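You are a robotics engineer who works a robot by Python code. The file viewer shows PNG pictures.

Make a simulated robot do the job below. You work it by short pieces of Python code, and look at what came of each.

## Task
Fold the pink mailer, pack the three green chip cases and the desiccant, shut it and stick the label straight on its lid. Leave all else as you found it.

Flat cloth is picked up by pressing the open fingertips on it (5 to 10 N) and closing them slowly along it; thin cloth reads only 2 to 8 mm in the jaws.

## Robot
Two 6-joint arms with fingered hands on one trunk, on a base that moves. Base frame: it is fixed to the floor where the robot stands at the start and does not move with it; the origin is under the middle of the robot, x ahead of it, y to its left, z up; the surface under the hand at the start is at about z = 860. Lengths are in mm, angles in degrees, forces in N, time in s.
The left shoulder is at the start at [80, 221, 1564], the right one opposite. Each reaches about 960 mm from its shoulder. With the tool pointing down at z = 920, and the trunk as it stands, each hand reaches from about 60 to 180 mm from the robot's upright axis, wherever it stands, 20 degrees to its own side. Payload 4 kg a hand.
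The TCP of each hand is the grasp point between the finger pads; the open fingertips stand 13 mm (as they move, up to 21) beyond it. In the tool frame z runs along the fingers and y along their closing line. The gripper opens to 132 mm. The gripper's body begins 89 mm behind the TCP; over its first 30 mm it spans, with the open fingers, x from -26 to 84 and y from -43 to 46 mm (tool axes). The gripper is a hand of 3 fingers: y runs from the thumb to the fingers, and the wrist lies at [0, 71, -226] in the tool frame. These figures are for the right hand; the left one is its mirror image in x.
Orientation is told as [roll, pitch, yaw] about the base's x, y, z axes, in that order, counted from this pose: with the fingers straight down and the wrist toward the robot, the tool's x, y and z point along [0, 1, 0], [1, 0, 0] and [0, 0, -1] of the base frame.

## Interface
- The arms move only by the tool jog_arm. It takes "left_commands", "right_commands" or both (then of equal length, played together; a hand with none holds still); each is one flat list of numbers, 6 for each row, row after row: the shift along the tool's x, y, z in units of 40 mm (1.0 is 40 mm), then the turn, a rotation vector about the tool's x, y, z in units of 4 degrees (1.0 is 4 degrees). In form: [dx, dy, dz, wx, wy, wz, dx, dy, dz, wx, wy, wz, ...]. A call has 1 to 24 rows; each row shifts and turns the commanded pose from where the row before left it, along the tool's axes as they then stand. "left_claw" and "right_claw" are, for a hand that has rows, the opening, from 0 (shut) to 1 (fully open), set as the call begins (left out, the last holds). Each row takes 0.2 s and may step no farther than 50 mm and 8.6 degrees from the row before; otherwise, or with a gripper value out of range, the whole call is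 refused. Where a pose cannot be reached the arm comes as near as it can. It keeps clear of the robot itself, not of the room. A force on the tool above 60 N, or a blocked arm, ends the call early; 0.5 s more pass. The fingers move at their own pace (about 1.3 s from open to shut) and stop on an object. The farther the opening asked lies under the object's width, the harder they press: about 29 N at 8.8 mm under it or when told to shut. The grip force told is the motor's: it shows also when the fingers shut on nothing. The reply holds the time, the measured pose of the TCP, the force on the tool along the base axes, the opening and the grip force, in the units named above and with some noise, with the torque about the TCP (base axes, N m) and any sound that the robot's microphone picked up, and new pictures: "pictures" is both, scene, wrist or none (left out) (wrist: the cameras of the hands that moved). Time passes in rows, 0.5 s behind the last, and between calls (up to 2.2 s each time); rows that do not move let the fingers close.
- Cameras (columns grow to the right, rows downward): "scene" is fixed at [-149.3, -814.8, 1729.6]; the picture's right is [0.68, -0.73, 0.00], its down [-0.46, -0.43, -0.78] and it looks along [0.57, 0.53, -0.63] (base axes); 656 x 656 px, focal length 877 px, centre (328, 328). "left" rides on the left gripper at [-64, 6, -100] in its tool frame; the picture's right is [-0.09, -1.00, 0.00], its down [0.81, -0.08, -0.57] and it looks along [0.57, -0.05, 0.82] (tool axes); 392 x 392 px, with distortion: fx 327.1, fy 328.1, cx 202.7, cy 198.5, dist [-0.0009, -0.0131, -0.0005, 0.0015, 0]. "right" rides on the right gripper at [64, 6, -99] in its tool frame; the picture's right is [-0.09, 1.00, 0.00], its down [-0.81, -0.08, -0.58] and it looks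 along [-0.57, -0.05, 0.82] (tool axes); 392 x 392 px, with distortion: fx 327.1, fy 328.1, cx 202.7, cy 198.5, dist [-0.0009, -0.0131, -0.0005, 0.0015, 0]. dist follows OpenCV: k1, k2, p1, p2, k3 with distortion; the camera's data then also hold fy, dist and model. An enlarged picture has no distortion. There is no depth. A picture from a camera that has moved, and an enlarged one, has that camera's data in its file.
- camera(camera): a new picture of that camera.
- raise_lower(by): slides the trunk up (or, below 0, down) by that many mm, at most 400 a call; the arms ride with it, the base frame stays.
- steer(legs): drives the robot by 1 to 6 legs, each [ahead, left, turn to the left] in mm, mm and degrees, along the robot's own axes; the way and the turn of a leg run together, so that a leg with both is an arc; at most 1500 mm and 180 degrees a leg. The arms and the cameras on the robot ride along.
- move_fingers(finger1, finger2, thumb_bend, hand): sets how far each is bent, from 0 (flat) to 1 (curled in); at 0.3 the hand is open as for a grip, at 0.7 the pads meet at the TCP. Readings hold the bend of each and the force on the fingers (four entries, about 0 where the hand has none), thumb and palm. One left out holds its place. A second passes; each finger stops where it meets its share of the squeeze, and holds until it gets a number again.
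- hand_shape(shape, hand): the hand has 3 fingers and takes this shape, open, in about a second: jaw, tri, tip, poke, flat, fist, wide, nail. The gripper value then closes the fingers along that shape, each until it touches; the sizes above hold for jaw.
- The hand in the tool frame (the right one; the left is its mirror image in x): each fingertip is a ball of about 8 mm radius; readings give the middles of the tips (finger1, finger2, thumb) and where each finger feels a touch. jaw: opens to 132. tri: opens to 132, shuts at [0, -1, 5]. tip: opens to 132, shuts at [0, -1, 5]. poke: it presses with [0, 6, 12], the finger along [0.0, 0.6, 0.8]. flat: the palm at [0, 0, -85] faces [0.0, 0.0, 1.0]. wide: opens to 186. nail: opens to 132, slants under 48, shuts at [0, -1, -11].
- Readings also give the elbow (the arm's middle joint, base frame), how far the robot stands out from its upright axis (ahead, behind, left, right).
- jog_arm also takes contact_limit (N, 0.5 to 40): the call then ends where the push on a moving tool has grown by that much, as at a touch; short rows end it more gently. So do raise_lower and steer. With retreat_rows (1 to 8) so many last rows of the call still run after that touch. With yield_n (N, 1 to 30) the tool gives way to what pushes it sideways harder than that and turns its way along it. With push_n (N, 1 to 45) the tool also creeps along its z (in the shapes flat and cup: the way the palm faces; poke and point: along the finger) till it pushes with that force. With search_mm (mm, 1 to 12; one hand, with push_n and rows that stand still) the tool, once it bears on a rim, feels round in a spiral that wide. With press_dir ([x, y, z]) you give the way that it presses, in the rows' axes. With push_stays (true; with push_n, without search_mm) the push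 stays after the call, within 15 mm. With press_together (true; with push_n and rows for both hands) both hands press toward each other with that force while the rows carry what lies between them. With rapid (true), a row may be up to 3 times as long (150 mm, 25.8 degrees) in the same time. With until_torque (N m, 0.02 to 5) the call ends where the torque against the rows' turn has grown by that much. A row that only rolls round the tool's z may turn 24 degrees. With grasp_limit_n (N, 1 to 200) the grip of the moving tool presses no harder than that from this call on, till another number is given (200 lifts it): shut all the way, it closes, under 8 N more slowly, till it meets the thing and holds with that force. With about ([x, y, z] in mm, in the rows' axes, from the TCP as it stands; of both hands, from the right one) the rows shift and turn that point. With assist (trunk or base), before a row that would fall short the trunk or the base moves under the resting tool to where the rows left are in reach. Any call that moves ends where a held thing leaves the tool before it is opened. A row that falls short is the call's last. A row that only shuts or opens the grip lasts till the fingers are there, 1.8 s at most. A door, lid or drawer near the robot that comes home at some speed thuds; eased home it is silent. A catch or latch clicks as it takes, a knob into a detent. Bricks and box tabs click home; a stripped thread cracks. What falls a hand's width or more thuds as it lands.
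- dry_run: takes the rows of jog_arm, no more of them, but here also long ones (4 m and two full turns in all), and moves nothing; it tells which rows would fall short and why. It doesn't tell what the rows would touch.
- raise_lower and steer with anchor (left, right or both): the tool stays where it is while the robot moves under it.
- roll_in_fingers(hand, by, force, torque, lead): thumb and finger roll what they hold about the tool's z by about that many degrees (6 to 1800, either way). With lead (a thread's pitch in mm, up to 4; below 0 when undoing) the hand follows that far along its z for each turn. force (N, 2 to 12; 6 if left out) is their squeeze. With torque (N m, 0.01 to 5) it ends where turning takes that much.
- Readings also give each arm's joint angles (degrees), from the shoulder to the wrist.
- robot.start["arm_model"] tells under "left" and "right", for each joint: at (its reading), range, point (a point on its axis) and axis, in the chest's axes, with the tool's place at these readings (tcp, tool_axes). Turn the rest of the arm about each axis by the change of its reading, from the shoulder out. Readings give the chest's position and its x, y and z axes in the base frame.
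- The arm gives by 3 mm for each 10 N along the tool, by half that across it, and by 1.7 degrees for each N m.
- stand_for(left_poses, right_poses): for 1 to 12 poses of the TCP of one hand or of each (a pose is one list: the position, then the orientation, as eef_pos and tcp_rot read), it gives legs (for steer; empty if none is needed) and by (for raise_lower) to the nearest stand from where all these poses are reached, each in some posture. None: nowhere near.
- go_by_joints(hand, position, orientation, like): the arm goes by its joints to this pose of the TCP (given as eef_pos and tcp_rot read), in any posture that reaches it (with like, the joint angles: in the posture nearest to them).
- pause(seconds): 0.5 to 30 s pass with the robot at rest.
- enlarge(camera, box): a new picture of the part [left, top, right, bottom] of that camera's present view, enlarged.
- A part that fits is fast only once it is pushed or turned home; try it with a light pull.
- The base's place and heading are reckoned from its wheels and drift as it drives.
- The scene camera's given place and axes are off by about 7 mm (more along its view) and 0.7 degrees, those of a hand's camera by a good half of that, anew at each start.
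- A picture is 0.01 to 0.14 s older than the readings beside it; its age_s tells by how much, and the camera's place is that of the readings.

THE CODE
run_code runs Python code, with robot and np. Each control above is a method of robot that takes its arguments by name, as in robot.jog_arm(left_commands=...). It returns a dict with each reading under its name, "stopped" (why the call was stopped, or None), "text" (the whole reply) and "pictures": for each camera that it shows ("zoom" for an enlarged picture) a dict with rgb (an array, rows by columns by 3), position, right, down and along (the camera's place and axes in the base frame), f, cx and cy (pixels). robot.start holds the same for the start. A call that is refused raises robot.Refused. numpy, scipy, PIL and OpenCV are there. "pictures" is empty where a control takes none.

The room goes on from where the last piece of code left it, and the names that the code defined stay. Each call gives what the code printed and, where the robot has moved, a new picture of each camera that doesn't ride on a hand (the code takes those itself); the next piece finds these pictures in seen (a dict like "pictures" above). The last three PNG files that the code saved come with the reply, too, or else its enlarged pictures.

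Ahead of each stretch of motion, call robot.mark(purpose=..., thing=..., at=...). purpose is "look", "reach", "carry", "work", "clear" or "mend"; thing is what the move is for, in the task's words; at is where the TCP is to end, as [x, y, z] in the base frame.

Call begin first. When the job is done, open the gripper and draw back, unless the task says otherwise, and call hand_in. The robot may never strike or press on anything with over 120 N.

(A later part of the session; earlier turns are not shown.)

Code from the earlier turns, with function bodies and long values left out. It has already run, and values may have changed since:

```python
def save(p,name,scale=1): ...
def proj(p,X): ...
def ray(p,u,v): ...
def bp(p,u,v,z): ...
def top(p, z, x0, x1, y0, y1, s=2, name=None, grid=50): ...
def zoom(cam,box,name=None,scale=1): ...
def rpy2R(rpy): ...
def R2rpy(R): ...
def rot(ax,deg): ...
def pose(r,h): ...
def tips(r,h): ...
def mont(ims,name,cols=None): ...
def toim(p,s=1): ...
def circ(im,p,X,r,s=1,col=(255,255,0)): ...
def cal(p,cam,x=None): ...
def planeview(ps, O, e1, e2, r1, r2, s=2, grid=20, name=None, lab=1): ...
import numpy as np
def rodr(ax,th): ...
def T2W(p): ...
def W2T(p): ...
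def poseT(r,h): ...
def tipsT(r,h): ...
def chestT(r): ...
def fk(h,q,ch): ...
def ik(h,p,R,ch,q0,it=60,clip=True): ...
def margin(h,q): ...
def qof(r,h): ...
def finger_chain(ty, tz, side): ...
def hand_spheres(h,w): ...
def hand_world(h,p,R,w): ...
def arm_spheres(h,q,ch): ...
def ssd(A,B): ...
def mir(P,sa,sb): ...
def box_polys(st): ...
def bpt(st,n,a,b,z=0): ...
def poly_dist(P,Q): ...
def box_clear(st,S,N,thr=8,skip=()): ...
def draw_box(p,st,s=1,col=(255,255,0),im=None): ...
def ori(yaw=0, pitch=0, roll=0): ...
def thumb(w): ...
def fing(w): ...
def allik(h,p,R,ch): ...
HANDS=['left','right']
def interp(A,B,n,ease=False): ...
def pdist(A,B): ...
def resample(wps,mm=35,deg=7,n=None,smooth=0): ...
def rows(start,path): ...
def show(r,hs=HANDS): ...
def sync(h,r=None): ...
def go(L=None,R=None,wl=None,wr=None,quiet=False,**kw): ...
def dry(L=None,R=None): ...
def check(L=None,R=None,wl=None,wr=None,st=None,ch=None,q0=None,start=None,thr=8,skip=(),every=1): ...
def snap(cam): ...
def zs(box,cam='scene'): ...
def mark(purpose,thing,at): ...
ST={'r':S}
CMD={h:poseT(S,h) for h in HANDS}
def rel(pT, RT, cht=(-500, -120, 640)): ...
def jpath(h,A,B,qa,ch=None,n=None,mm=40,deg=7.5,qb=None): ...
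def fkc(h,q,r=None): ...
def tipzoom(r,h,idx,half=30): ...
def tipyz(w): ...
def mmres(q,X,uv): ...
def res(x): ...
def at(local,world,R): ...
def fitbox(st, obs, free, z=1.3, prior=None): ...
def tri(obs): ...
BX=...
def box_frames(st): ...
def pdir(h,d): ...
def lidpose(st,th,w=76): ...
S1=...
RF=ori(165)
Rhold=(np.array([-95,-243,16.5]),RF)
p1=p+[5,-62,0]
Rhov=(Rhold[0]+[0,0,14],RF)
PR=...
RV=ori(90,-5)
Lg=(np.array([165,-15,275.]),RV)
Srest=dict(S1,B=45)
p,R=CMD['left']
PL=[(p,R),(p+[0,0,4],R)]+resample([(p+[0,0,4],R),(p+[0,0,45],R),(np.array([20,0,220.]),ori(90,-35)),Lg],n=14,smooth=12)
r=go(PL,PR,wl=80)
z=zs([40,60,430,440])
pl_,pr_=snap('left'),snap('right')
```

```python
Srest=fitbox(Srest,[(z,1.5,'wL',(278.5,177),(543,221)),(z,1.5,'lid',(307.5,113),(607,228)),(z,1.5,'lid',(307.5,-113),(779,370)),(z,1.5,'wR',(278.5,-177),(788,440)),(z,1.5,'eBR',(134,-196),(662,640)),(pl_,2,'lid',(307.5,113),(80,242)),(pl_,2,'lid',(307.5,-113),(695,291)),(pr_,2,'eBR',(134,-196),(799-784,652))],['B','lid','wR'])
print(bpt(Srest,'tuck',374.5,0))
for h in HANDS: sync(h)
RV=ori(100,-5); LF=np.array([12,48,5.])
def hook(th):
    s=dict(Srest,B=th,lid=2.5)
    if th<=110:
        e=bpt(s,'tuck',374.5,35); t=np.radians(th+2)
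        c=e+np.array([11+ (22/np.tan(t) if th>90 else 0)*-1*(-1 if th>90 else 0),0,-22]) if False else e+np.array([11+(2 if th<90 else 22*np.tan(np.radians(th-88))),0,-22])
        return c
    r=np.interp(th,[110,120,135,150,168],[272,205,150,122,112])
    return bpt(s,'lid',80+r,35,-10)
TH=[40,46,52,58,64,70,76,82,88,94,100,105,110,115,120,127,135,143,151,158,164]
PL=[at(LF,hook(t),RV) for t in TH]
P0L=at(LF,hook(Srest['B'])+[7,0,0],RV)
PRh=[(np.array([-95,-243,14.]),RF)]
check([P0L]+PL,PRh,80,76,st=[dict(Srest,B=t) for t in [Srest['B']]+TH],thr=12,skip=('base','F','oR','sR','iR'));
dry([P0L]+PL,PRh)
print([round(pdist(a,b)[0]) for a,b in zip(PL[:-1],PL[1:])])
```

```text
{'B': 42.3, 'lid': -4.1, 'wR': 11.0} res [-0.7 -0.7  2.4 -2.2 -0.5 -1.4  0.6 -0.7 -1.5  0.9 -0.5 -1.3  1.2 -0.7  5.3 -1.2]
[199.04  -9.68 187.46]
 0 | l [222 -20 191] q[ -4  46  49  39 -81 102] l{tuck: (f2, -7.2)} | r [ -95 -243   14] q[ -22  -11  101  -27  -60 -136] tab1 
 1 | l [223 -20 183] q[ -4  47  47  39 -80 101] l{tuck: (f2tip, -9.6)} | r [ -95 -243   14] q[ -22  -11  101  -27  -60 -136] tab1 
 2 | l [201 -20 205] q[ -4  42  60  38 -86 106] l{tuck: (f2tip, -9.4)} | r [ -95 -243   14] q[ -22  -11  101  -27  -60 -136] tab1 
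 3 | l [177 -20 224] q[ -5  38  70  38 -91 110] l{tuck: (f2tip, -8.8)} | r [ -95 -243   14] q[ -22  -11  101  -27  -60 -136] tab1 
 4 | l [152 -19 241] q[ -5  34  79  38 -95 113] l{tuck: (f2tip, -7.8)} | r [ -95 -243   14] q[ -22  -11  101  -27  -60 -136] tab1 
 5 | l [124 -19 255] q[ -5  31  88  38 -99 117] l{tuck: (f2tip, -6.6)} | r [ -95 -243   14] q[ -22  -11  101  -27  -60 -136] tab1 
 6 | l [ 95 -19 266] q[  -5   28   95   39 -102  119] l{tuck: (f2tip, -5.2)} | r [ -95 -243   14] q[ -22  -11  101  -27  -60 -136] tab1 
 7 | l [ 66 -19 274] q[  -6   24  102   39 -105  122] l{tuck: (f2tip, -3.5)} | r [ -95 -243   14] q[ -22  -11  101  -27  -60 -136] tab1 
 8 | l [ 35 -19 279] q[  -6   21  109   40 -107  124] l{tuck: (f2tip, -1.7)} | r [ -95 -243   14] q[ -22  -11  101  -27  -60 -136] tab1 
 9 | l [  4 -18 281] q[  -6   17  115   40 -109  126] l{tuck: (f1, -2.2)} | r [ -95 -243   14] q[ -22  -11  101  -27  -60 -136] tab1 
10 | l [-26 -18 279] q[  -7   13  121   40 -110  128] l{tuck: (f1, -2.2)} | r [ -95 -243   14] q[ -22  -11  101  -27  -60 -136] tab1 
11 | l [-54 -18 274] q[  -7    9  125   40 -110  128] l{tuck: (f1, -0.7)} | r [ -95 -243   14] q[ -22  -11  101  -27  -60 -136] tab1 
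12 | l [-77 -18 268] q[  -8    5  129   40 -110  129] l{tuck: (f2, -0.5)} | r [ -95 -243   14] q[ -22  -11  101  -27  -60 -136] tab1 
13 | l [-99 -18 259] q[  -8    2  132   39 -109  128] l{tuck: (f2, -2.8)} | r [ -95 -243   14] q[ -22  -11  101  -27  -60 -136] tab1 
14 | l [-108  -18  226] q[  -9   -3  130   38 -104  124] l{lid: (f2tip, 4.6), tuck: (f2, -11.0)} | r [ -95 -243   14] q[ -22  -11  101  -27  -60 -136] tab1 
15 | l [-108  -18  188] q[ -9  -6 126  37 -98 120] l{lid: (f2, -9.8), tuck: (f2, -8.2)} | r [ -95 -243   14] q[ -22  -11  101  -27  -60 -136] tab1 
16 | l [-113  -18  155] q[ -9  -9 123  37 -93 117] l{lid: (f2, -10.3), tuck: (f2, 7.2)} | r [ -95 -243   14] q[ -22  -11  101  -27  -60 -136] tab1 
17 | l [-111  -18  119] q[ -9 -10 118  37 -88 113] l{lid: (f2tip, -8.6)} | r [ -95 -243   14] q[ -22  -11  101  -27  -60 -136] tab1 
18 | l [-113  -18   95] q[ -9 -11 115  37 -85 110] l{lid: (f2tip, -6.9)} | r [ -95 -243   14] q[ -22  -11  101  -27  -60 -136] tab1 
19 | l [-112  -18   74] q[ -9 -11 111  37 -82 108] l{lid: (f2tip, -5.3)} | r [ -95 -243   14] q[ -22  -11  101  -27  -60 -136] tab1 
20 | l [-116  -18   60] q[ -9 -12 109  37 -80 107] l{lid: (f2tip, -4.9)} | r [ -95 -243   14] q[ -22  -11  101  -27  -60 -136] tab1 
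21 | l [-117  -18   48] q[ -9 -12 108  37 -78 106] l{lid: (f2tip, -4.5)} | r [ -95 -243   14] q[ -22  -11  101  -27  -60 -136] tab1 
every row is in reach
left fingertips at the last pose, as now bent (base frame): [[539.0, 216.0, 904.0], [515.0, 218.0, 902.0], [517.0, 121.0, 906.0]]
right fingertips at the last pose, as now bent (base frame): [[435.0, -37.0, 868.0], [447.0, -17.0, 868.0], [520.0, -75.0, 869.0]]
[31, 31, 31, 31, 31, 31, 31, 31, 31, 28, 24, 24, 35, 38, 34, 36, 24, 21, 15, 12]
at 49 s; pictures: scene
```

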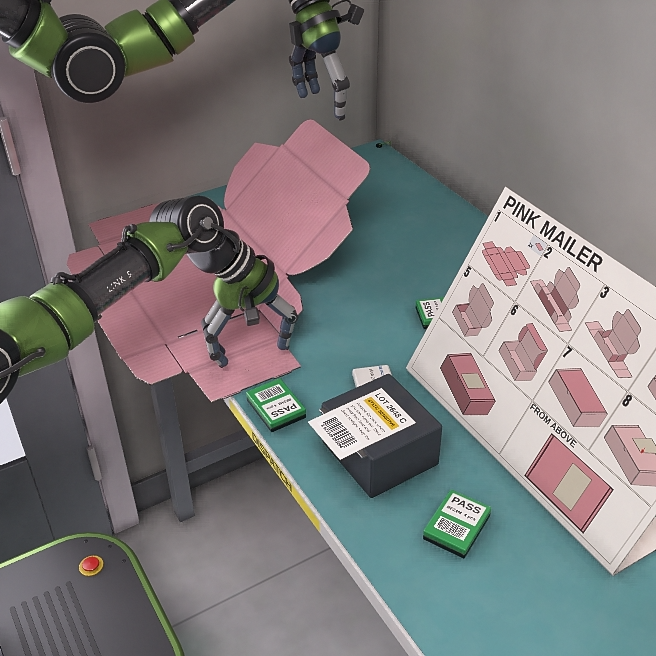

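```python
def lidang(th): return np.interp(th,[42,100],[-4,5])
def RVf(th): return ori(100,np.interp(th,[60,95],[-5,-14]))
def hook(th):
    s=dict(Srest,B=th,lid=lidang(th))
    if th<=110:
        e=bpt(s,'tuck',374.5,35); return e+np.array([np.interp(th,[60,90,110],[13,15,22]),0,-25])
    r=np.interp(th,[110,120,135,150,168],[270,205,150,122,112])
    return bpt(s,'lid',80+r,35,-12)
TH=[46,52,58,64,70,76,82,88,94,100,105,110,115,120,127,135,143,150]
P0L=at(LF,hook(Srest['B'])+[8,0,0],RVf(40))
A=resample([CMD['left'],(P0L[0]+[0,0,45],P0L[1]),P0L],n=6,smooth=6)
PL=[at(LF,hook(t),RVf(t)) for t in TH]
check(A+PL,PRh,80,76,st=[Srest]*6+[dict(Srest,B=t,lid=lidang(t)) for t in TH],thr=12,skip=('base','F','oR','sR','iR'),every=2)
mark('reach','pink mailer',P0L[0])
r=go(L=A,R=resample([CMD['right'],(np.array([-95,-243,20.]),RF)],n=4))
r=go(R=[CMD['right']]*6,push_n=16,push_stays=True)
print(tipsT(r,'left').round(1),bpt(Srest,'tuck',374.5,35))
z=zs([200,60,420,280]); draw_box(z,Srest,1.2).save('a.png')
```

```text
0 | l [182 -16 258] q[ -4  42  69  39 -98 105] | r [ -95 -243   14] q[ -22  -11  101  -27  -60 -136] tab1 
 2 | l [219 -18 230] q[ -4  47  55  39 -88 103] | r [ -95 -243   14] q[ -22  -11  101  -27  -60 -136] tab1 
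 4 | l [240 -20 193] q[ -4  51  40  39 -78  99] l{tuck: (f2, 9.9)} | r [ -95 -243   14] q[ -22  -11  101  -27  -60 -136] tab1 
 6 | l [218 -20 186] q[ -4  45  50  39 -81 102] dq16 l{tuck: (f2, -2.1)} | r [ -95 -243   14] q[ -22  -11  101  -27  -60 -136] tab1 
 8 | l [165 -19 230] q[ -5  36  74  38 -93 111] l{tuck: (f2, -2.1)} | r [ -95 -243   14] q[ -22  -11  101  -27  -60 -136] tab1 
10 | l [104 -19 261] q[  -5   27   95   38 -100  117] l{tuck: (f2, -2.7)} | r [ -95 -243   14] q[ -22  -11  101  -27  -60 -136] tab1 
12 | l [ 37 -19 278] q[  -6   18  113   38 -103  121] l{tuck: (f2, -3.4)} | r [ -95 -243   14] q[ -22  -11  101  -27  -60 -136] tab1 
14 | l [-30 -18 278] q[  -8    7  127   37 -104  122] l{tuck: (f2, -3.0)} | r [ -95 -243   14] q[ -22  -11  101  -27  -60 -136] tab1 
16 | l [-85 -18 265] q[  -9   -2  135   36 -102  122] l{tuck: (f2, 0.3)} | r [ -95 -243   14] q[ -22  -11  101  -27  -60 -136] tab1 
18 | l [-113  -18  226] q[-10 -10 135  35 -95 118] l{lid: (f2tip, 5.9), tuck: (f2tip, 2.3)} | r [ -95 -243   14] q[ -22  -11  101  -27  -60 -136] tab1 
20 | l [-117  -18  156] q[-10 -15 127  35 -84 111] l{lid: (f2tip, 2.3)} | r [ -95 -243   14] q[ -22  -11  101  -27  -60 -136] tab1 
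22 | l [-115  -18   98] q[-10 -16 119  36 -76 105] l{lid: (f2tip, 2.3)} | r [ -95 -243   14] q[ -22  -11  101  -27  -60 -136] tab1 
23 | l [-113  -18   79] q[-10 -16 115  37 -74 103] l{lid: (f2tip, 2.3)} | r [ -95 -243   14] q[ -22  -11  101  -27  -60 -136] tab1 
t 51.3 stopped: None {}
  left p [240.4 -17.  170.6] rpy [ -4.9   1.2 100.2] dcmd [0.7 2.9 1.1] [-0.3 -0.   0.3] F [ 0.9 -0.   0.2] M [ 0.03 -0.01  0.03] w 79.1 gf 0.0 ff [0.0, 0.1, 0.1, 0.0, 0.0, 0.0] q [ -4.  50.  40.  40. -76.  98.]
  right p [ -96.1 -242.9   18.3] rpy [ -0.3  -0.1 164.7] dcmd [-1.1  0.1 -1.7] [ 0.3  0.  -0.3] F [ 0.5 -0.3  1. ] M [-0.03 -0.03 -0.01] w 74.3 gf 0.0 ff [0.0, 0.0, 0.1, 0.1, 0.0, 0.1] q [ -23.  -12.  103.  -27.  -60. -136.]
  extra {"left joints allow a turn about the tool's z of": [10.0, -60.0], "right joints allow a turn about the tool's z of": [90.0, -20.0]}
t 53.1 stopped: None {}
  left p [240.  -17.4 171.1] rpy [ -4.9   1.2 100.2] dcmd [0.3 2.5 1.6] [-0.3 -0.   0.3] F [-0.3 -0.4 -0.3] M [0.   0.   0.02] w 79.1 gf 0.0 ff [0.0, 0.1, 0.1, 0.1, 0.0, 0.0] q [ -4.  50.  39.  40. -76.  97.]
  right p [ -95.5 -244.    16.4] rpy [ -0.1  -0.4 164.7] dcmd [-0.5 -1.  -3.6] [ 0.2  0.4 -0.3] F [-2.9 -2.8 16.4] M [0.01 0.27 0.04] w 76.1 gf 0.0 ff [5.8, 4.8, 0.0, 0.0, 6.4, 0.1] q [ -22.  -11.  102.  -26.  -60. -136.]
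  extra {'left_mean force': [0.25, 0.07, -0.05], 'right_mean force': [-2.32, -2.33, 14.8], 'right_still pressing with': 16, 'right_touch': [[13.6, 47.2, 13.8], [-9.4, 48.2, 14.7], [1.3, -51.6, 13.7]], "right joints allow a turn about the tool's z of": [90.0, -20.0]}
[[243.5  32.6 166.3]
 [219.6  28.5 164. ]
 [248.9 -65.4 168.4]] [199.26  25.32 187.46]
at 53 s; pictures: scene, a.png
```

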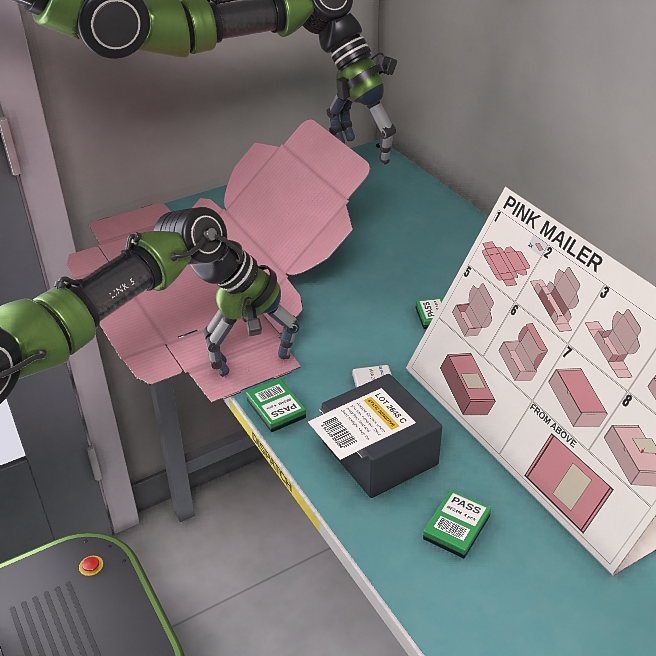

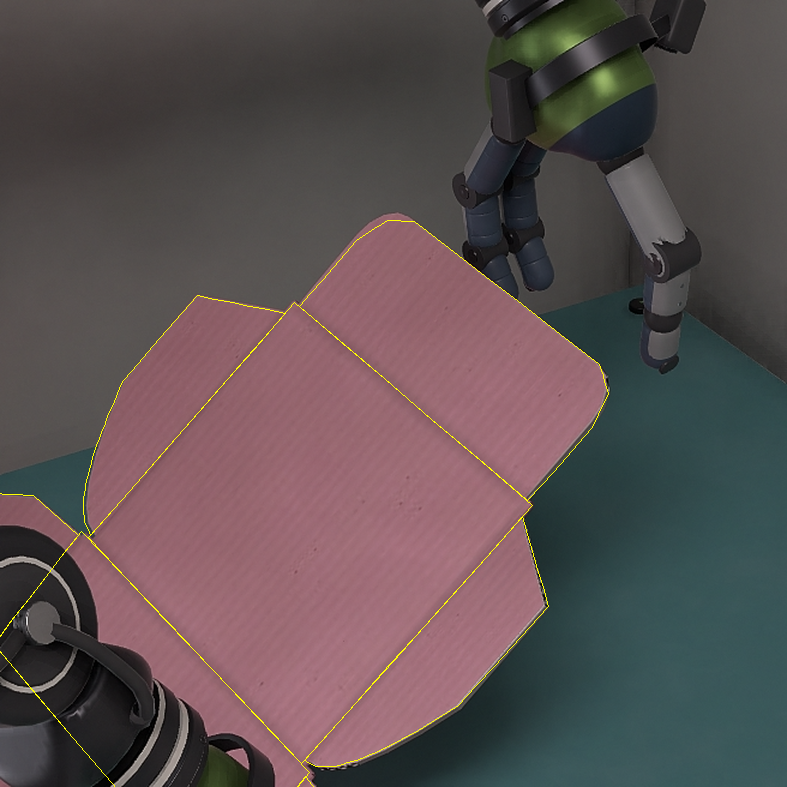

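```python
CMD['right']=(poseT(ST['r'],'right')[0]+[0,0,-4.8],CMD['right'][1])
W=[CMD['left']]+[at(LF,hook(t),RVf(t)) for t in TH[:16]]
PL=resample(W,n=22)
mark('work','pink mailer',PL[-1][0])
r=go(L=PL); print(tipsT(r,'left').round(1))
S2=dict(Srest,B=133,lid=4)
z=zs([0,120,330,450]); draw_box(z,S2,1.5).save('a.png')
```

```text
t 59.0 stopped: None {}
  left p [-113.3  -20.7  123.8] rpy [-13.7   2.8 100. ] dcmd [ 0.1 -2.9  2.4] [-0.4  0.   0.3] F [0.3 0.9 1.8] M [ 0.04  0.04 -0.01] w 79.8 gf 0.1 ff [0.0, 1.0, 0.0, 0.0, 0.0, 0.1] q [-10. -16. 122.  35. -79. 108.]
  right p [ -95.6 -243.7   16.4] rpy [ -0.2  -0.3 165. ] dcmd [-0.1  0.3  4.8] [0.3 0.2 0. ] F [-0.4 -4.4 16.3] M [0.01 0.35 0.12] w 76.5 gf 0.0 ff [6.0, 5.8, 0.0, 0.1, 4.9, 0.0] q [ -22.  -11.  102.  -26.  -60. -136.]
  extra {'left_touch': [None, [16.1, 50.9, 13.6], None], 'right_still pressing with': 16, 'right_touch': [[13.0, 47.9, 13.0], [-10.7, 48.3, 13.8], [0.3, -52.1, 14.0]], "left joints allow a turn about the tool's z of": [50.0, -50.0]}
[[-109.2   29.3  119.6]
 [-132.5   25.1  113.6]
 [-104.   -68.7  122.6]]
at 59 s; pictures: scene, a.png
```

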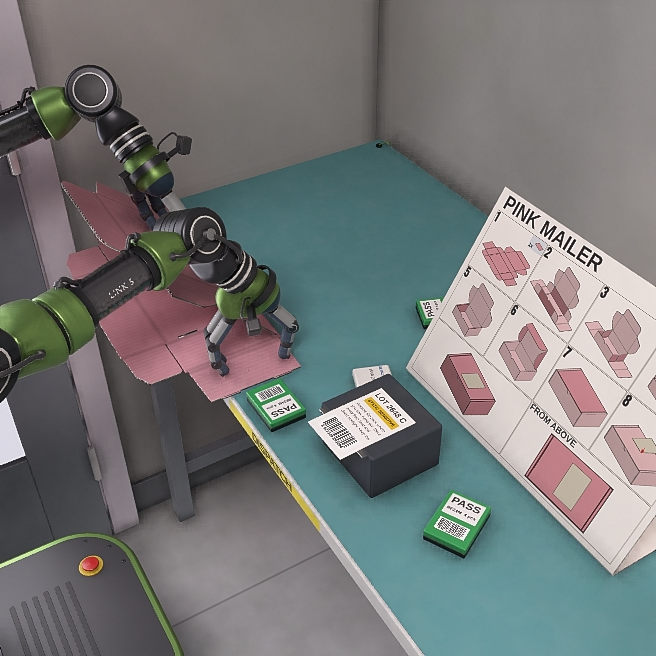

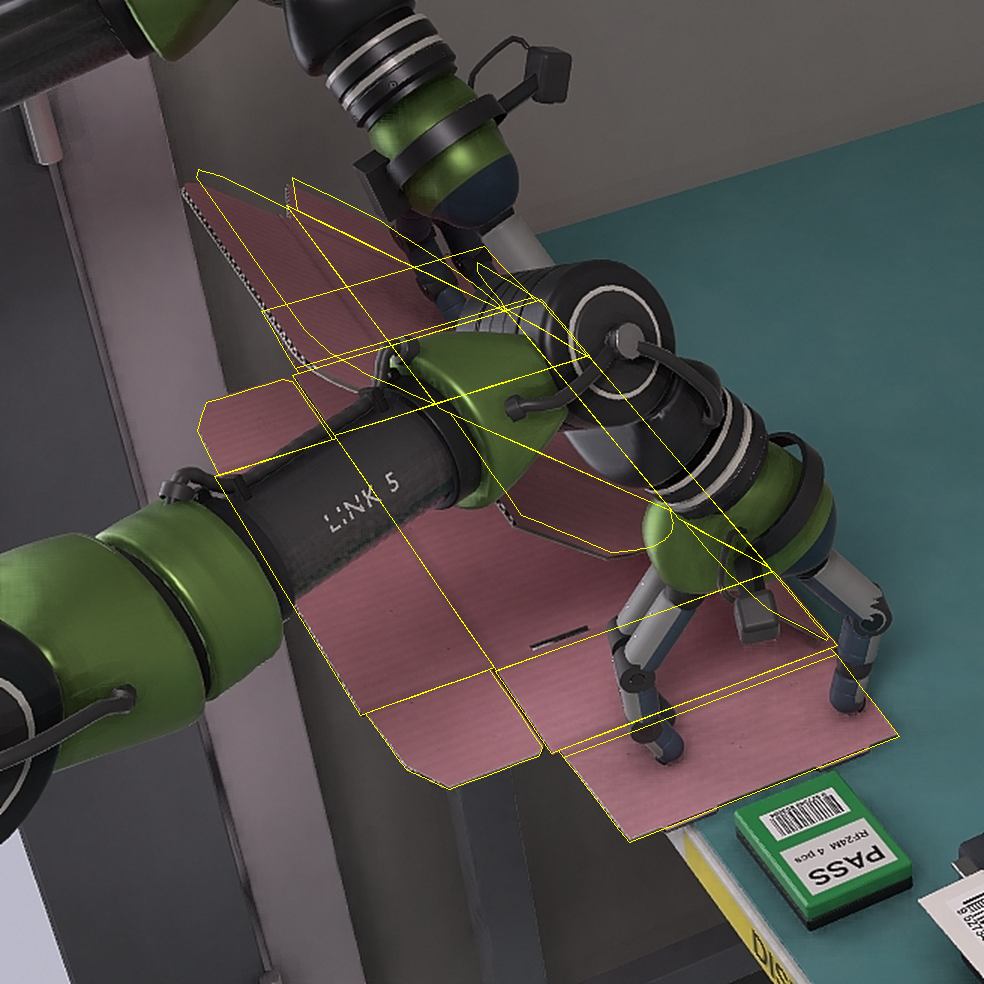

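```python
PL=resample([CMD['left'],at(LF,(-128,28,60),RVf(140)),at(LF,(-122,28,29),RVf(140))],n=7)
mark('work','pink mailer',PL[-1][0])
r=go(L=PL); print(tipsT(r,'left').round(1))
S2=dict(Srest,B=168,lid=4)
z=zs([0,120,330,450]); draw_box(z,S2,1.5).save('a.png')
pl_,pr_=snap('left'),snap('right'); mont([draw_box(p,S2,2) for p in (pl_,pr_)],'b.png')
```

```text
t 61.1 stopped: None {}
  left p [-112.1  -21.1   54.8] rpy [-14.2   2.8 100. ] dcmd [-8.4 -3.9 16.1] [-0.3 -0.5  0.4] F [-19.9   0.7  34.6] M [ 0.3  -0.15  0.08] w 78.4 gf 0.1 ff [16.1, 5.4, 0.0, 0.0, 16.8, 0.0] q [-11. -16. 111.  37. -69. 100.]
  right p [ -98.7 -241.9   15.7] rpy [ -0.4  -0.2 164.7] dcmd [-3.2  2.1  4.1] [ 0.4  0.1 -0.3] F [ 1.5 -1.7 17.1] M [0.05 0.49 0.03] w 72.2 gf 0.0 ff [9.5, 5.8, 0.0, 0.0, 2.2, 0.0] q [ -22.  -11.  102.  -26.  -60. -136.]
  extra {'left_touch': [[-16.0, 50.6, 12.6], [6.1, 52.0, 13.6], [-5.0, -52.5, 13.3]], 'right_still pressing with': 16, 'right_touch': [[13.3, 45.0, 14.5], [-10.1, 44.9, 13.8], [2.5, -51.4, 13.9]], "left joints allow a turn about the tool's z of": [80.0, -50.0]}
[[-107.9   30.1   52.3]
 [-130.3   24.9   45. ]
 [-102.7  -69.    53.3]]
at 62 s; pictures: scene, a.png, b.png
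```

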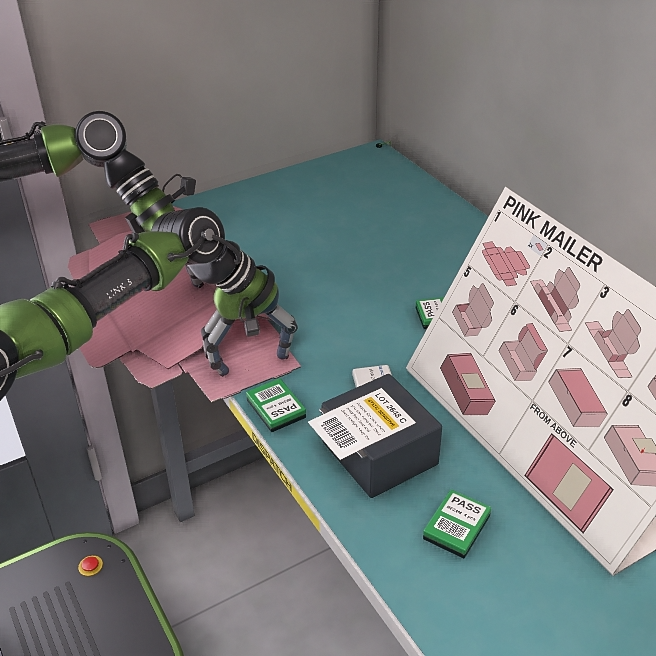

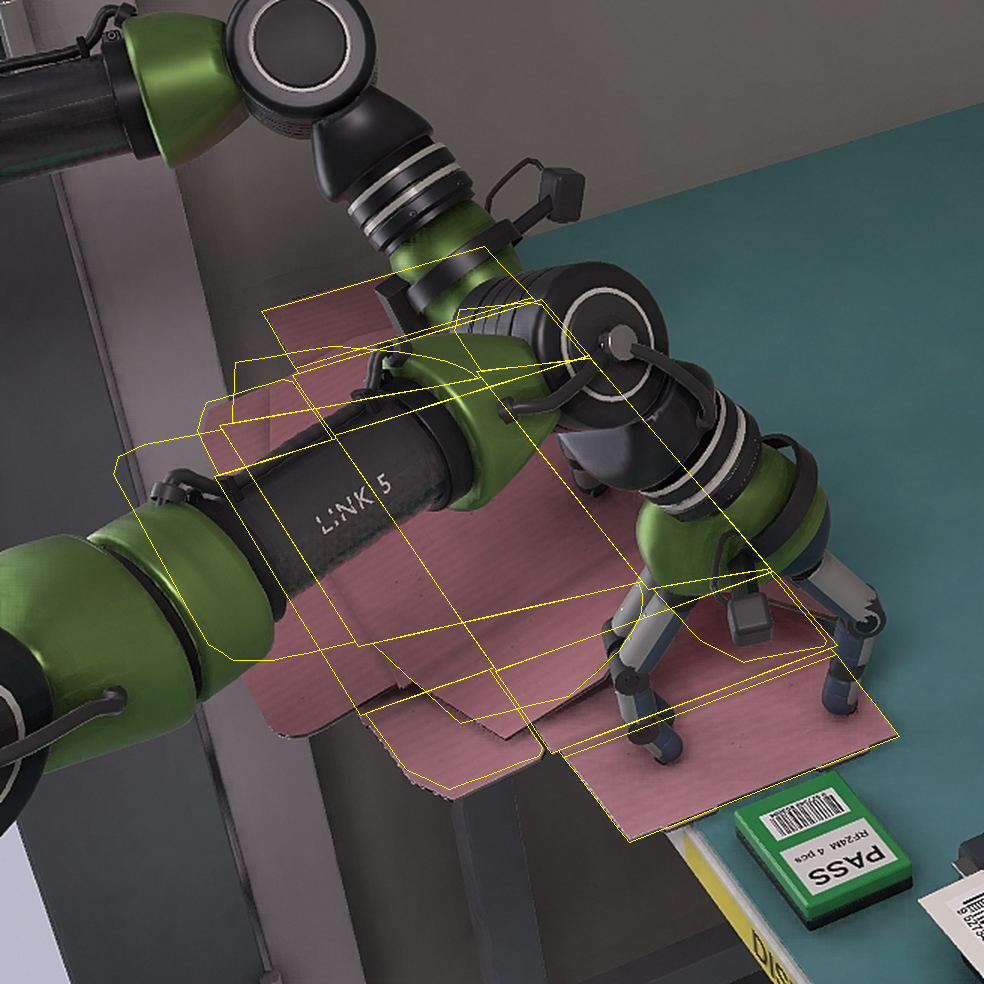

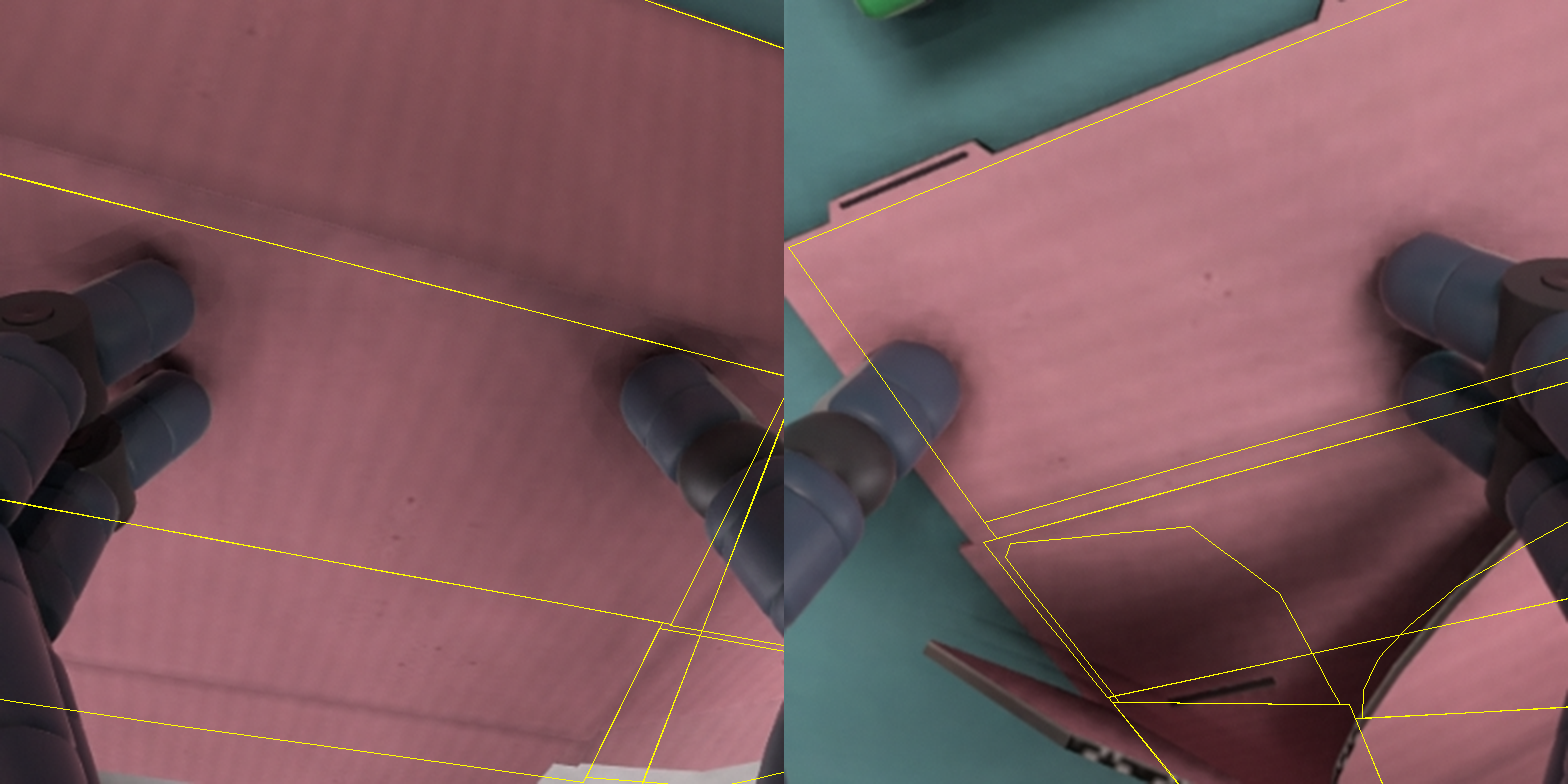

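```python
za=zs([190,270,310,390]); zb=zs([70,180,230,340])
mont([draw_box(za,dict(S2,B=145,lid=50),1.3),toim(zb,1.3)],'a.png')
S2=fitbox(dict(S2,B=145,lid=50),[(z,1.5,'wR',(278.5,-177,-1.3),(505,739)),(z,1.5,'lid',(307.5,-113,-1.3),(400,686)),(pr_,2,'B',(152.6,-120.5),(1352-784,718)),(pl_,2,'lid',(307.5,-113,-1.3),(597,740))],['B','lid','wR'])
print(ST['r']['text'][-400:])
```

```text
{'B': 144.3, 'lid': 50.7, 'wR': 9.5} res [-1.4  0.5 -0.9  0.1 -7.5 29.2 -2.3 -0. ]
-22.2, -10.6, 0.0, 101.5, -26.1, -60.1, -136.0]
right_elbow: [83.1, -47.6, 1133.2]
left joints allow a turn about the tool's z of: [80.0, -50.0]
trunk travel left (down, up): [-762.0, 78.0]
robot x, y, heading: [100.3, 188.2, -16.4]
stands out: [506.0, 290.0, 304.0, 315.0]
chest position: [93.1, 189.8, 1508.9]
chest axes: [[0.9597, -0.2808, 0.0047], [0.2808, 0.9598, 0.0003], [-0.0046, 0.001, 1.0]]
at 64 s; pictures: a.png
```

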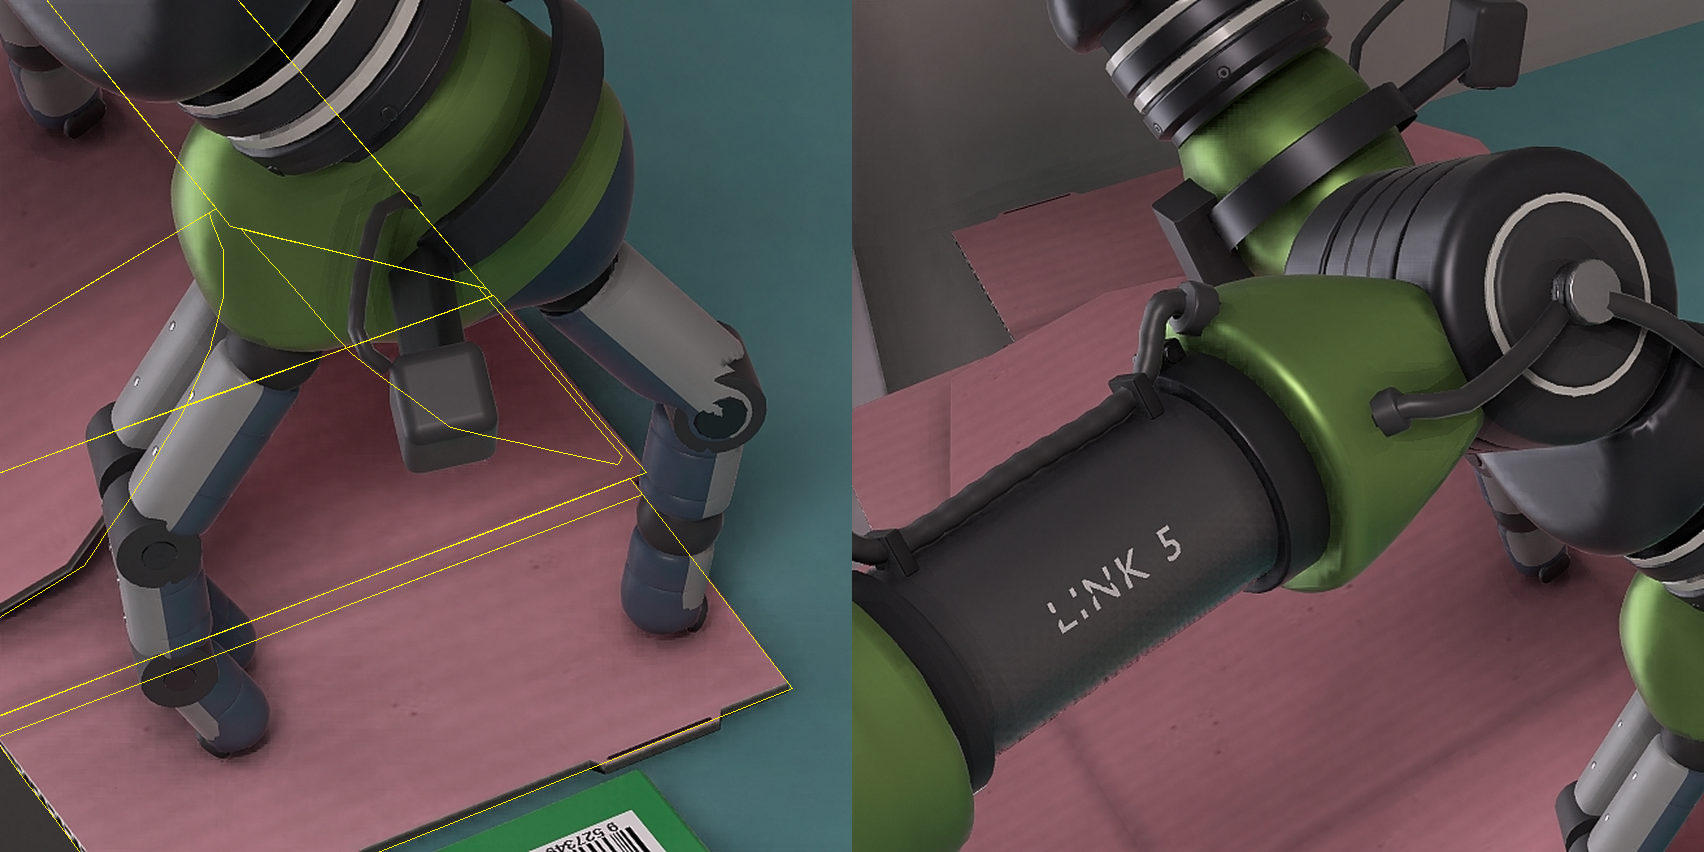

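```python
W=[CMD['left'],at(LF,(-125,28,60),RVf(140))]+[at(LF,hook(t)+[0,0,-4],RVf(t)) for t in (135,120,112,105,95,85,75,68)]
PL=resample(W,n=20,smooth=6)
mark('clear','pink mailer',PL[-1][0])
r=go(L=PL); print(tipsT(r,'left').round(1))
S2=dict(Srest,B=62,lid=15)
z=zs([40,60,430,440]); draw_box(z,S2,1.5).save('a.png')
pl_,pr_=snap('left'),snap('right'); mont([draw_box(p,S2,2) for p in (pl_,pr_)],'b.png')
```

```text
t 69.1 stopped: None {}
  left p [114.6 -19.  256.3] rpy [ -6.9   1.4 100.1] dcmd [0.3 0.1 3.4] [-0.2  0.   0.2] F [0.  0.  0.6] M [0. 0. 0.] w 79.2 gf 0.0 ff [0.1, 0.0, 0.0, 0.1, 0.1, 0.0] q [ -5.  28.  93.  38. -99. 117.]
  right p [ -95.4 -242.4   18.2] rpy [ -0.1  -0.4 164.9] dcmd [0.2 1.6 6.6] [ 0.2  0.4 -0.1] F [-2.4 -2.9 14.8] M [-0.04  0.27  0.02] w 75.7 gf 0.1 ff [8.5, 1.9, 0.1, 0.0, 4.6, 0.0] q [ -22.  -11.  102.  -26.  -60. -136.]
  extra {'right_still pressing with': 16, 'right_touch': [[11.7, 46.8, 14.3], [-10.4, 47.7, 13.6], [1.1, -51.2, 14.0]], "left joints allow a turn about the tool's z of": [30.0, -60.0]}
[[118.7  29.6 250.4]
 [ 95.   25.8 248.8]
 [123.7 -67.5 253.9]]
at 69 s; pictures: scene, a.png, b.png
```

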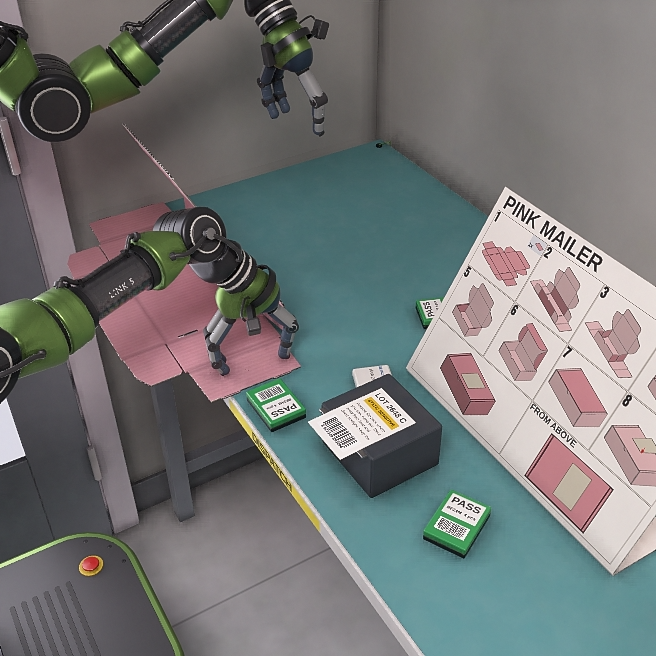

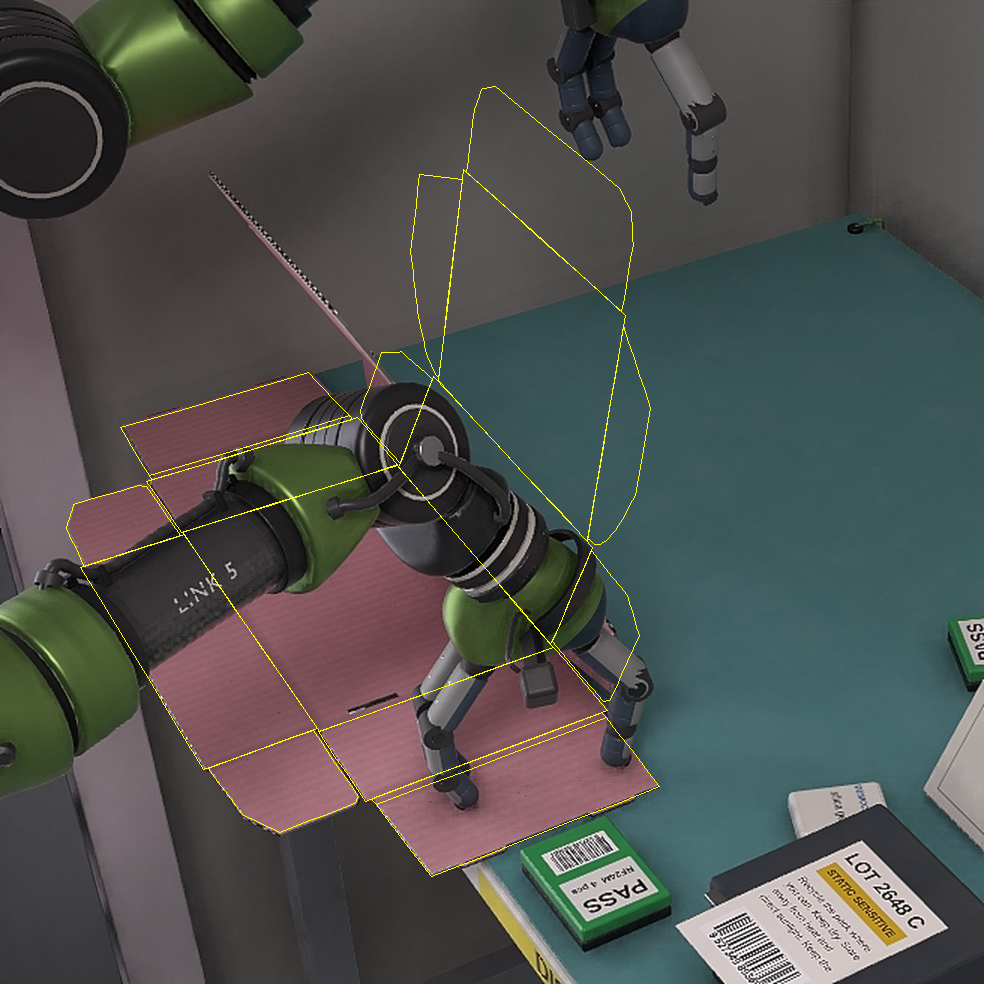

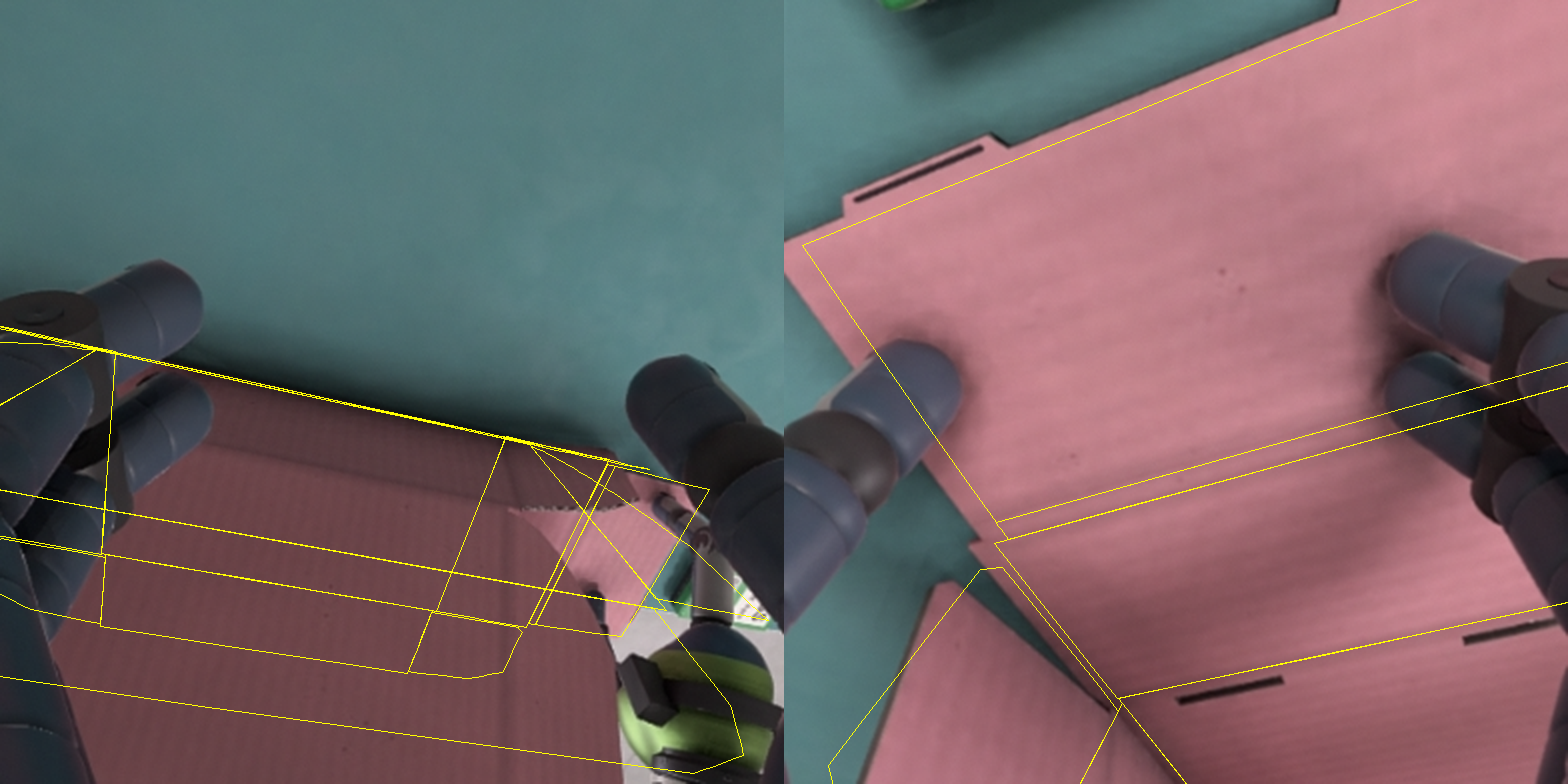

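```python
S2=fitbox(dict(S2,B=92,lid=20),[(z,1.5,'tuck',(372,92),(211,173)),(z,1.5,'tuck',(372,-92),(335,312)),(pl_,2,'B',(152.6,-113),(510,509)),(pr_,2,'eBR',(87,-196),(935-784,586))],['B','lid','eBR'])
za=zs([100,100,240,240])
mont([draw_box(pl_,S2,2),draw_box(pr_,S2,2),draw_box(za,S2,1.19)],'a.png',2)
```

```text
{'B': 91.1, 'lid': 26.8, 'eBR': -13.5} res [ 0.5  0.4 -4.7 -6.5 -0.5 -1.2  0.4  1.1]
at 69 s; pictures: a.png
```

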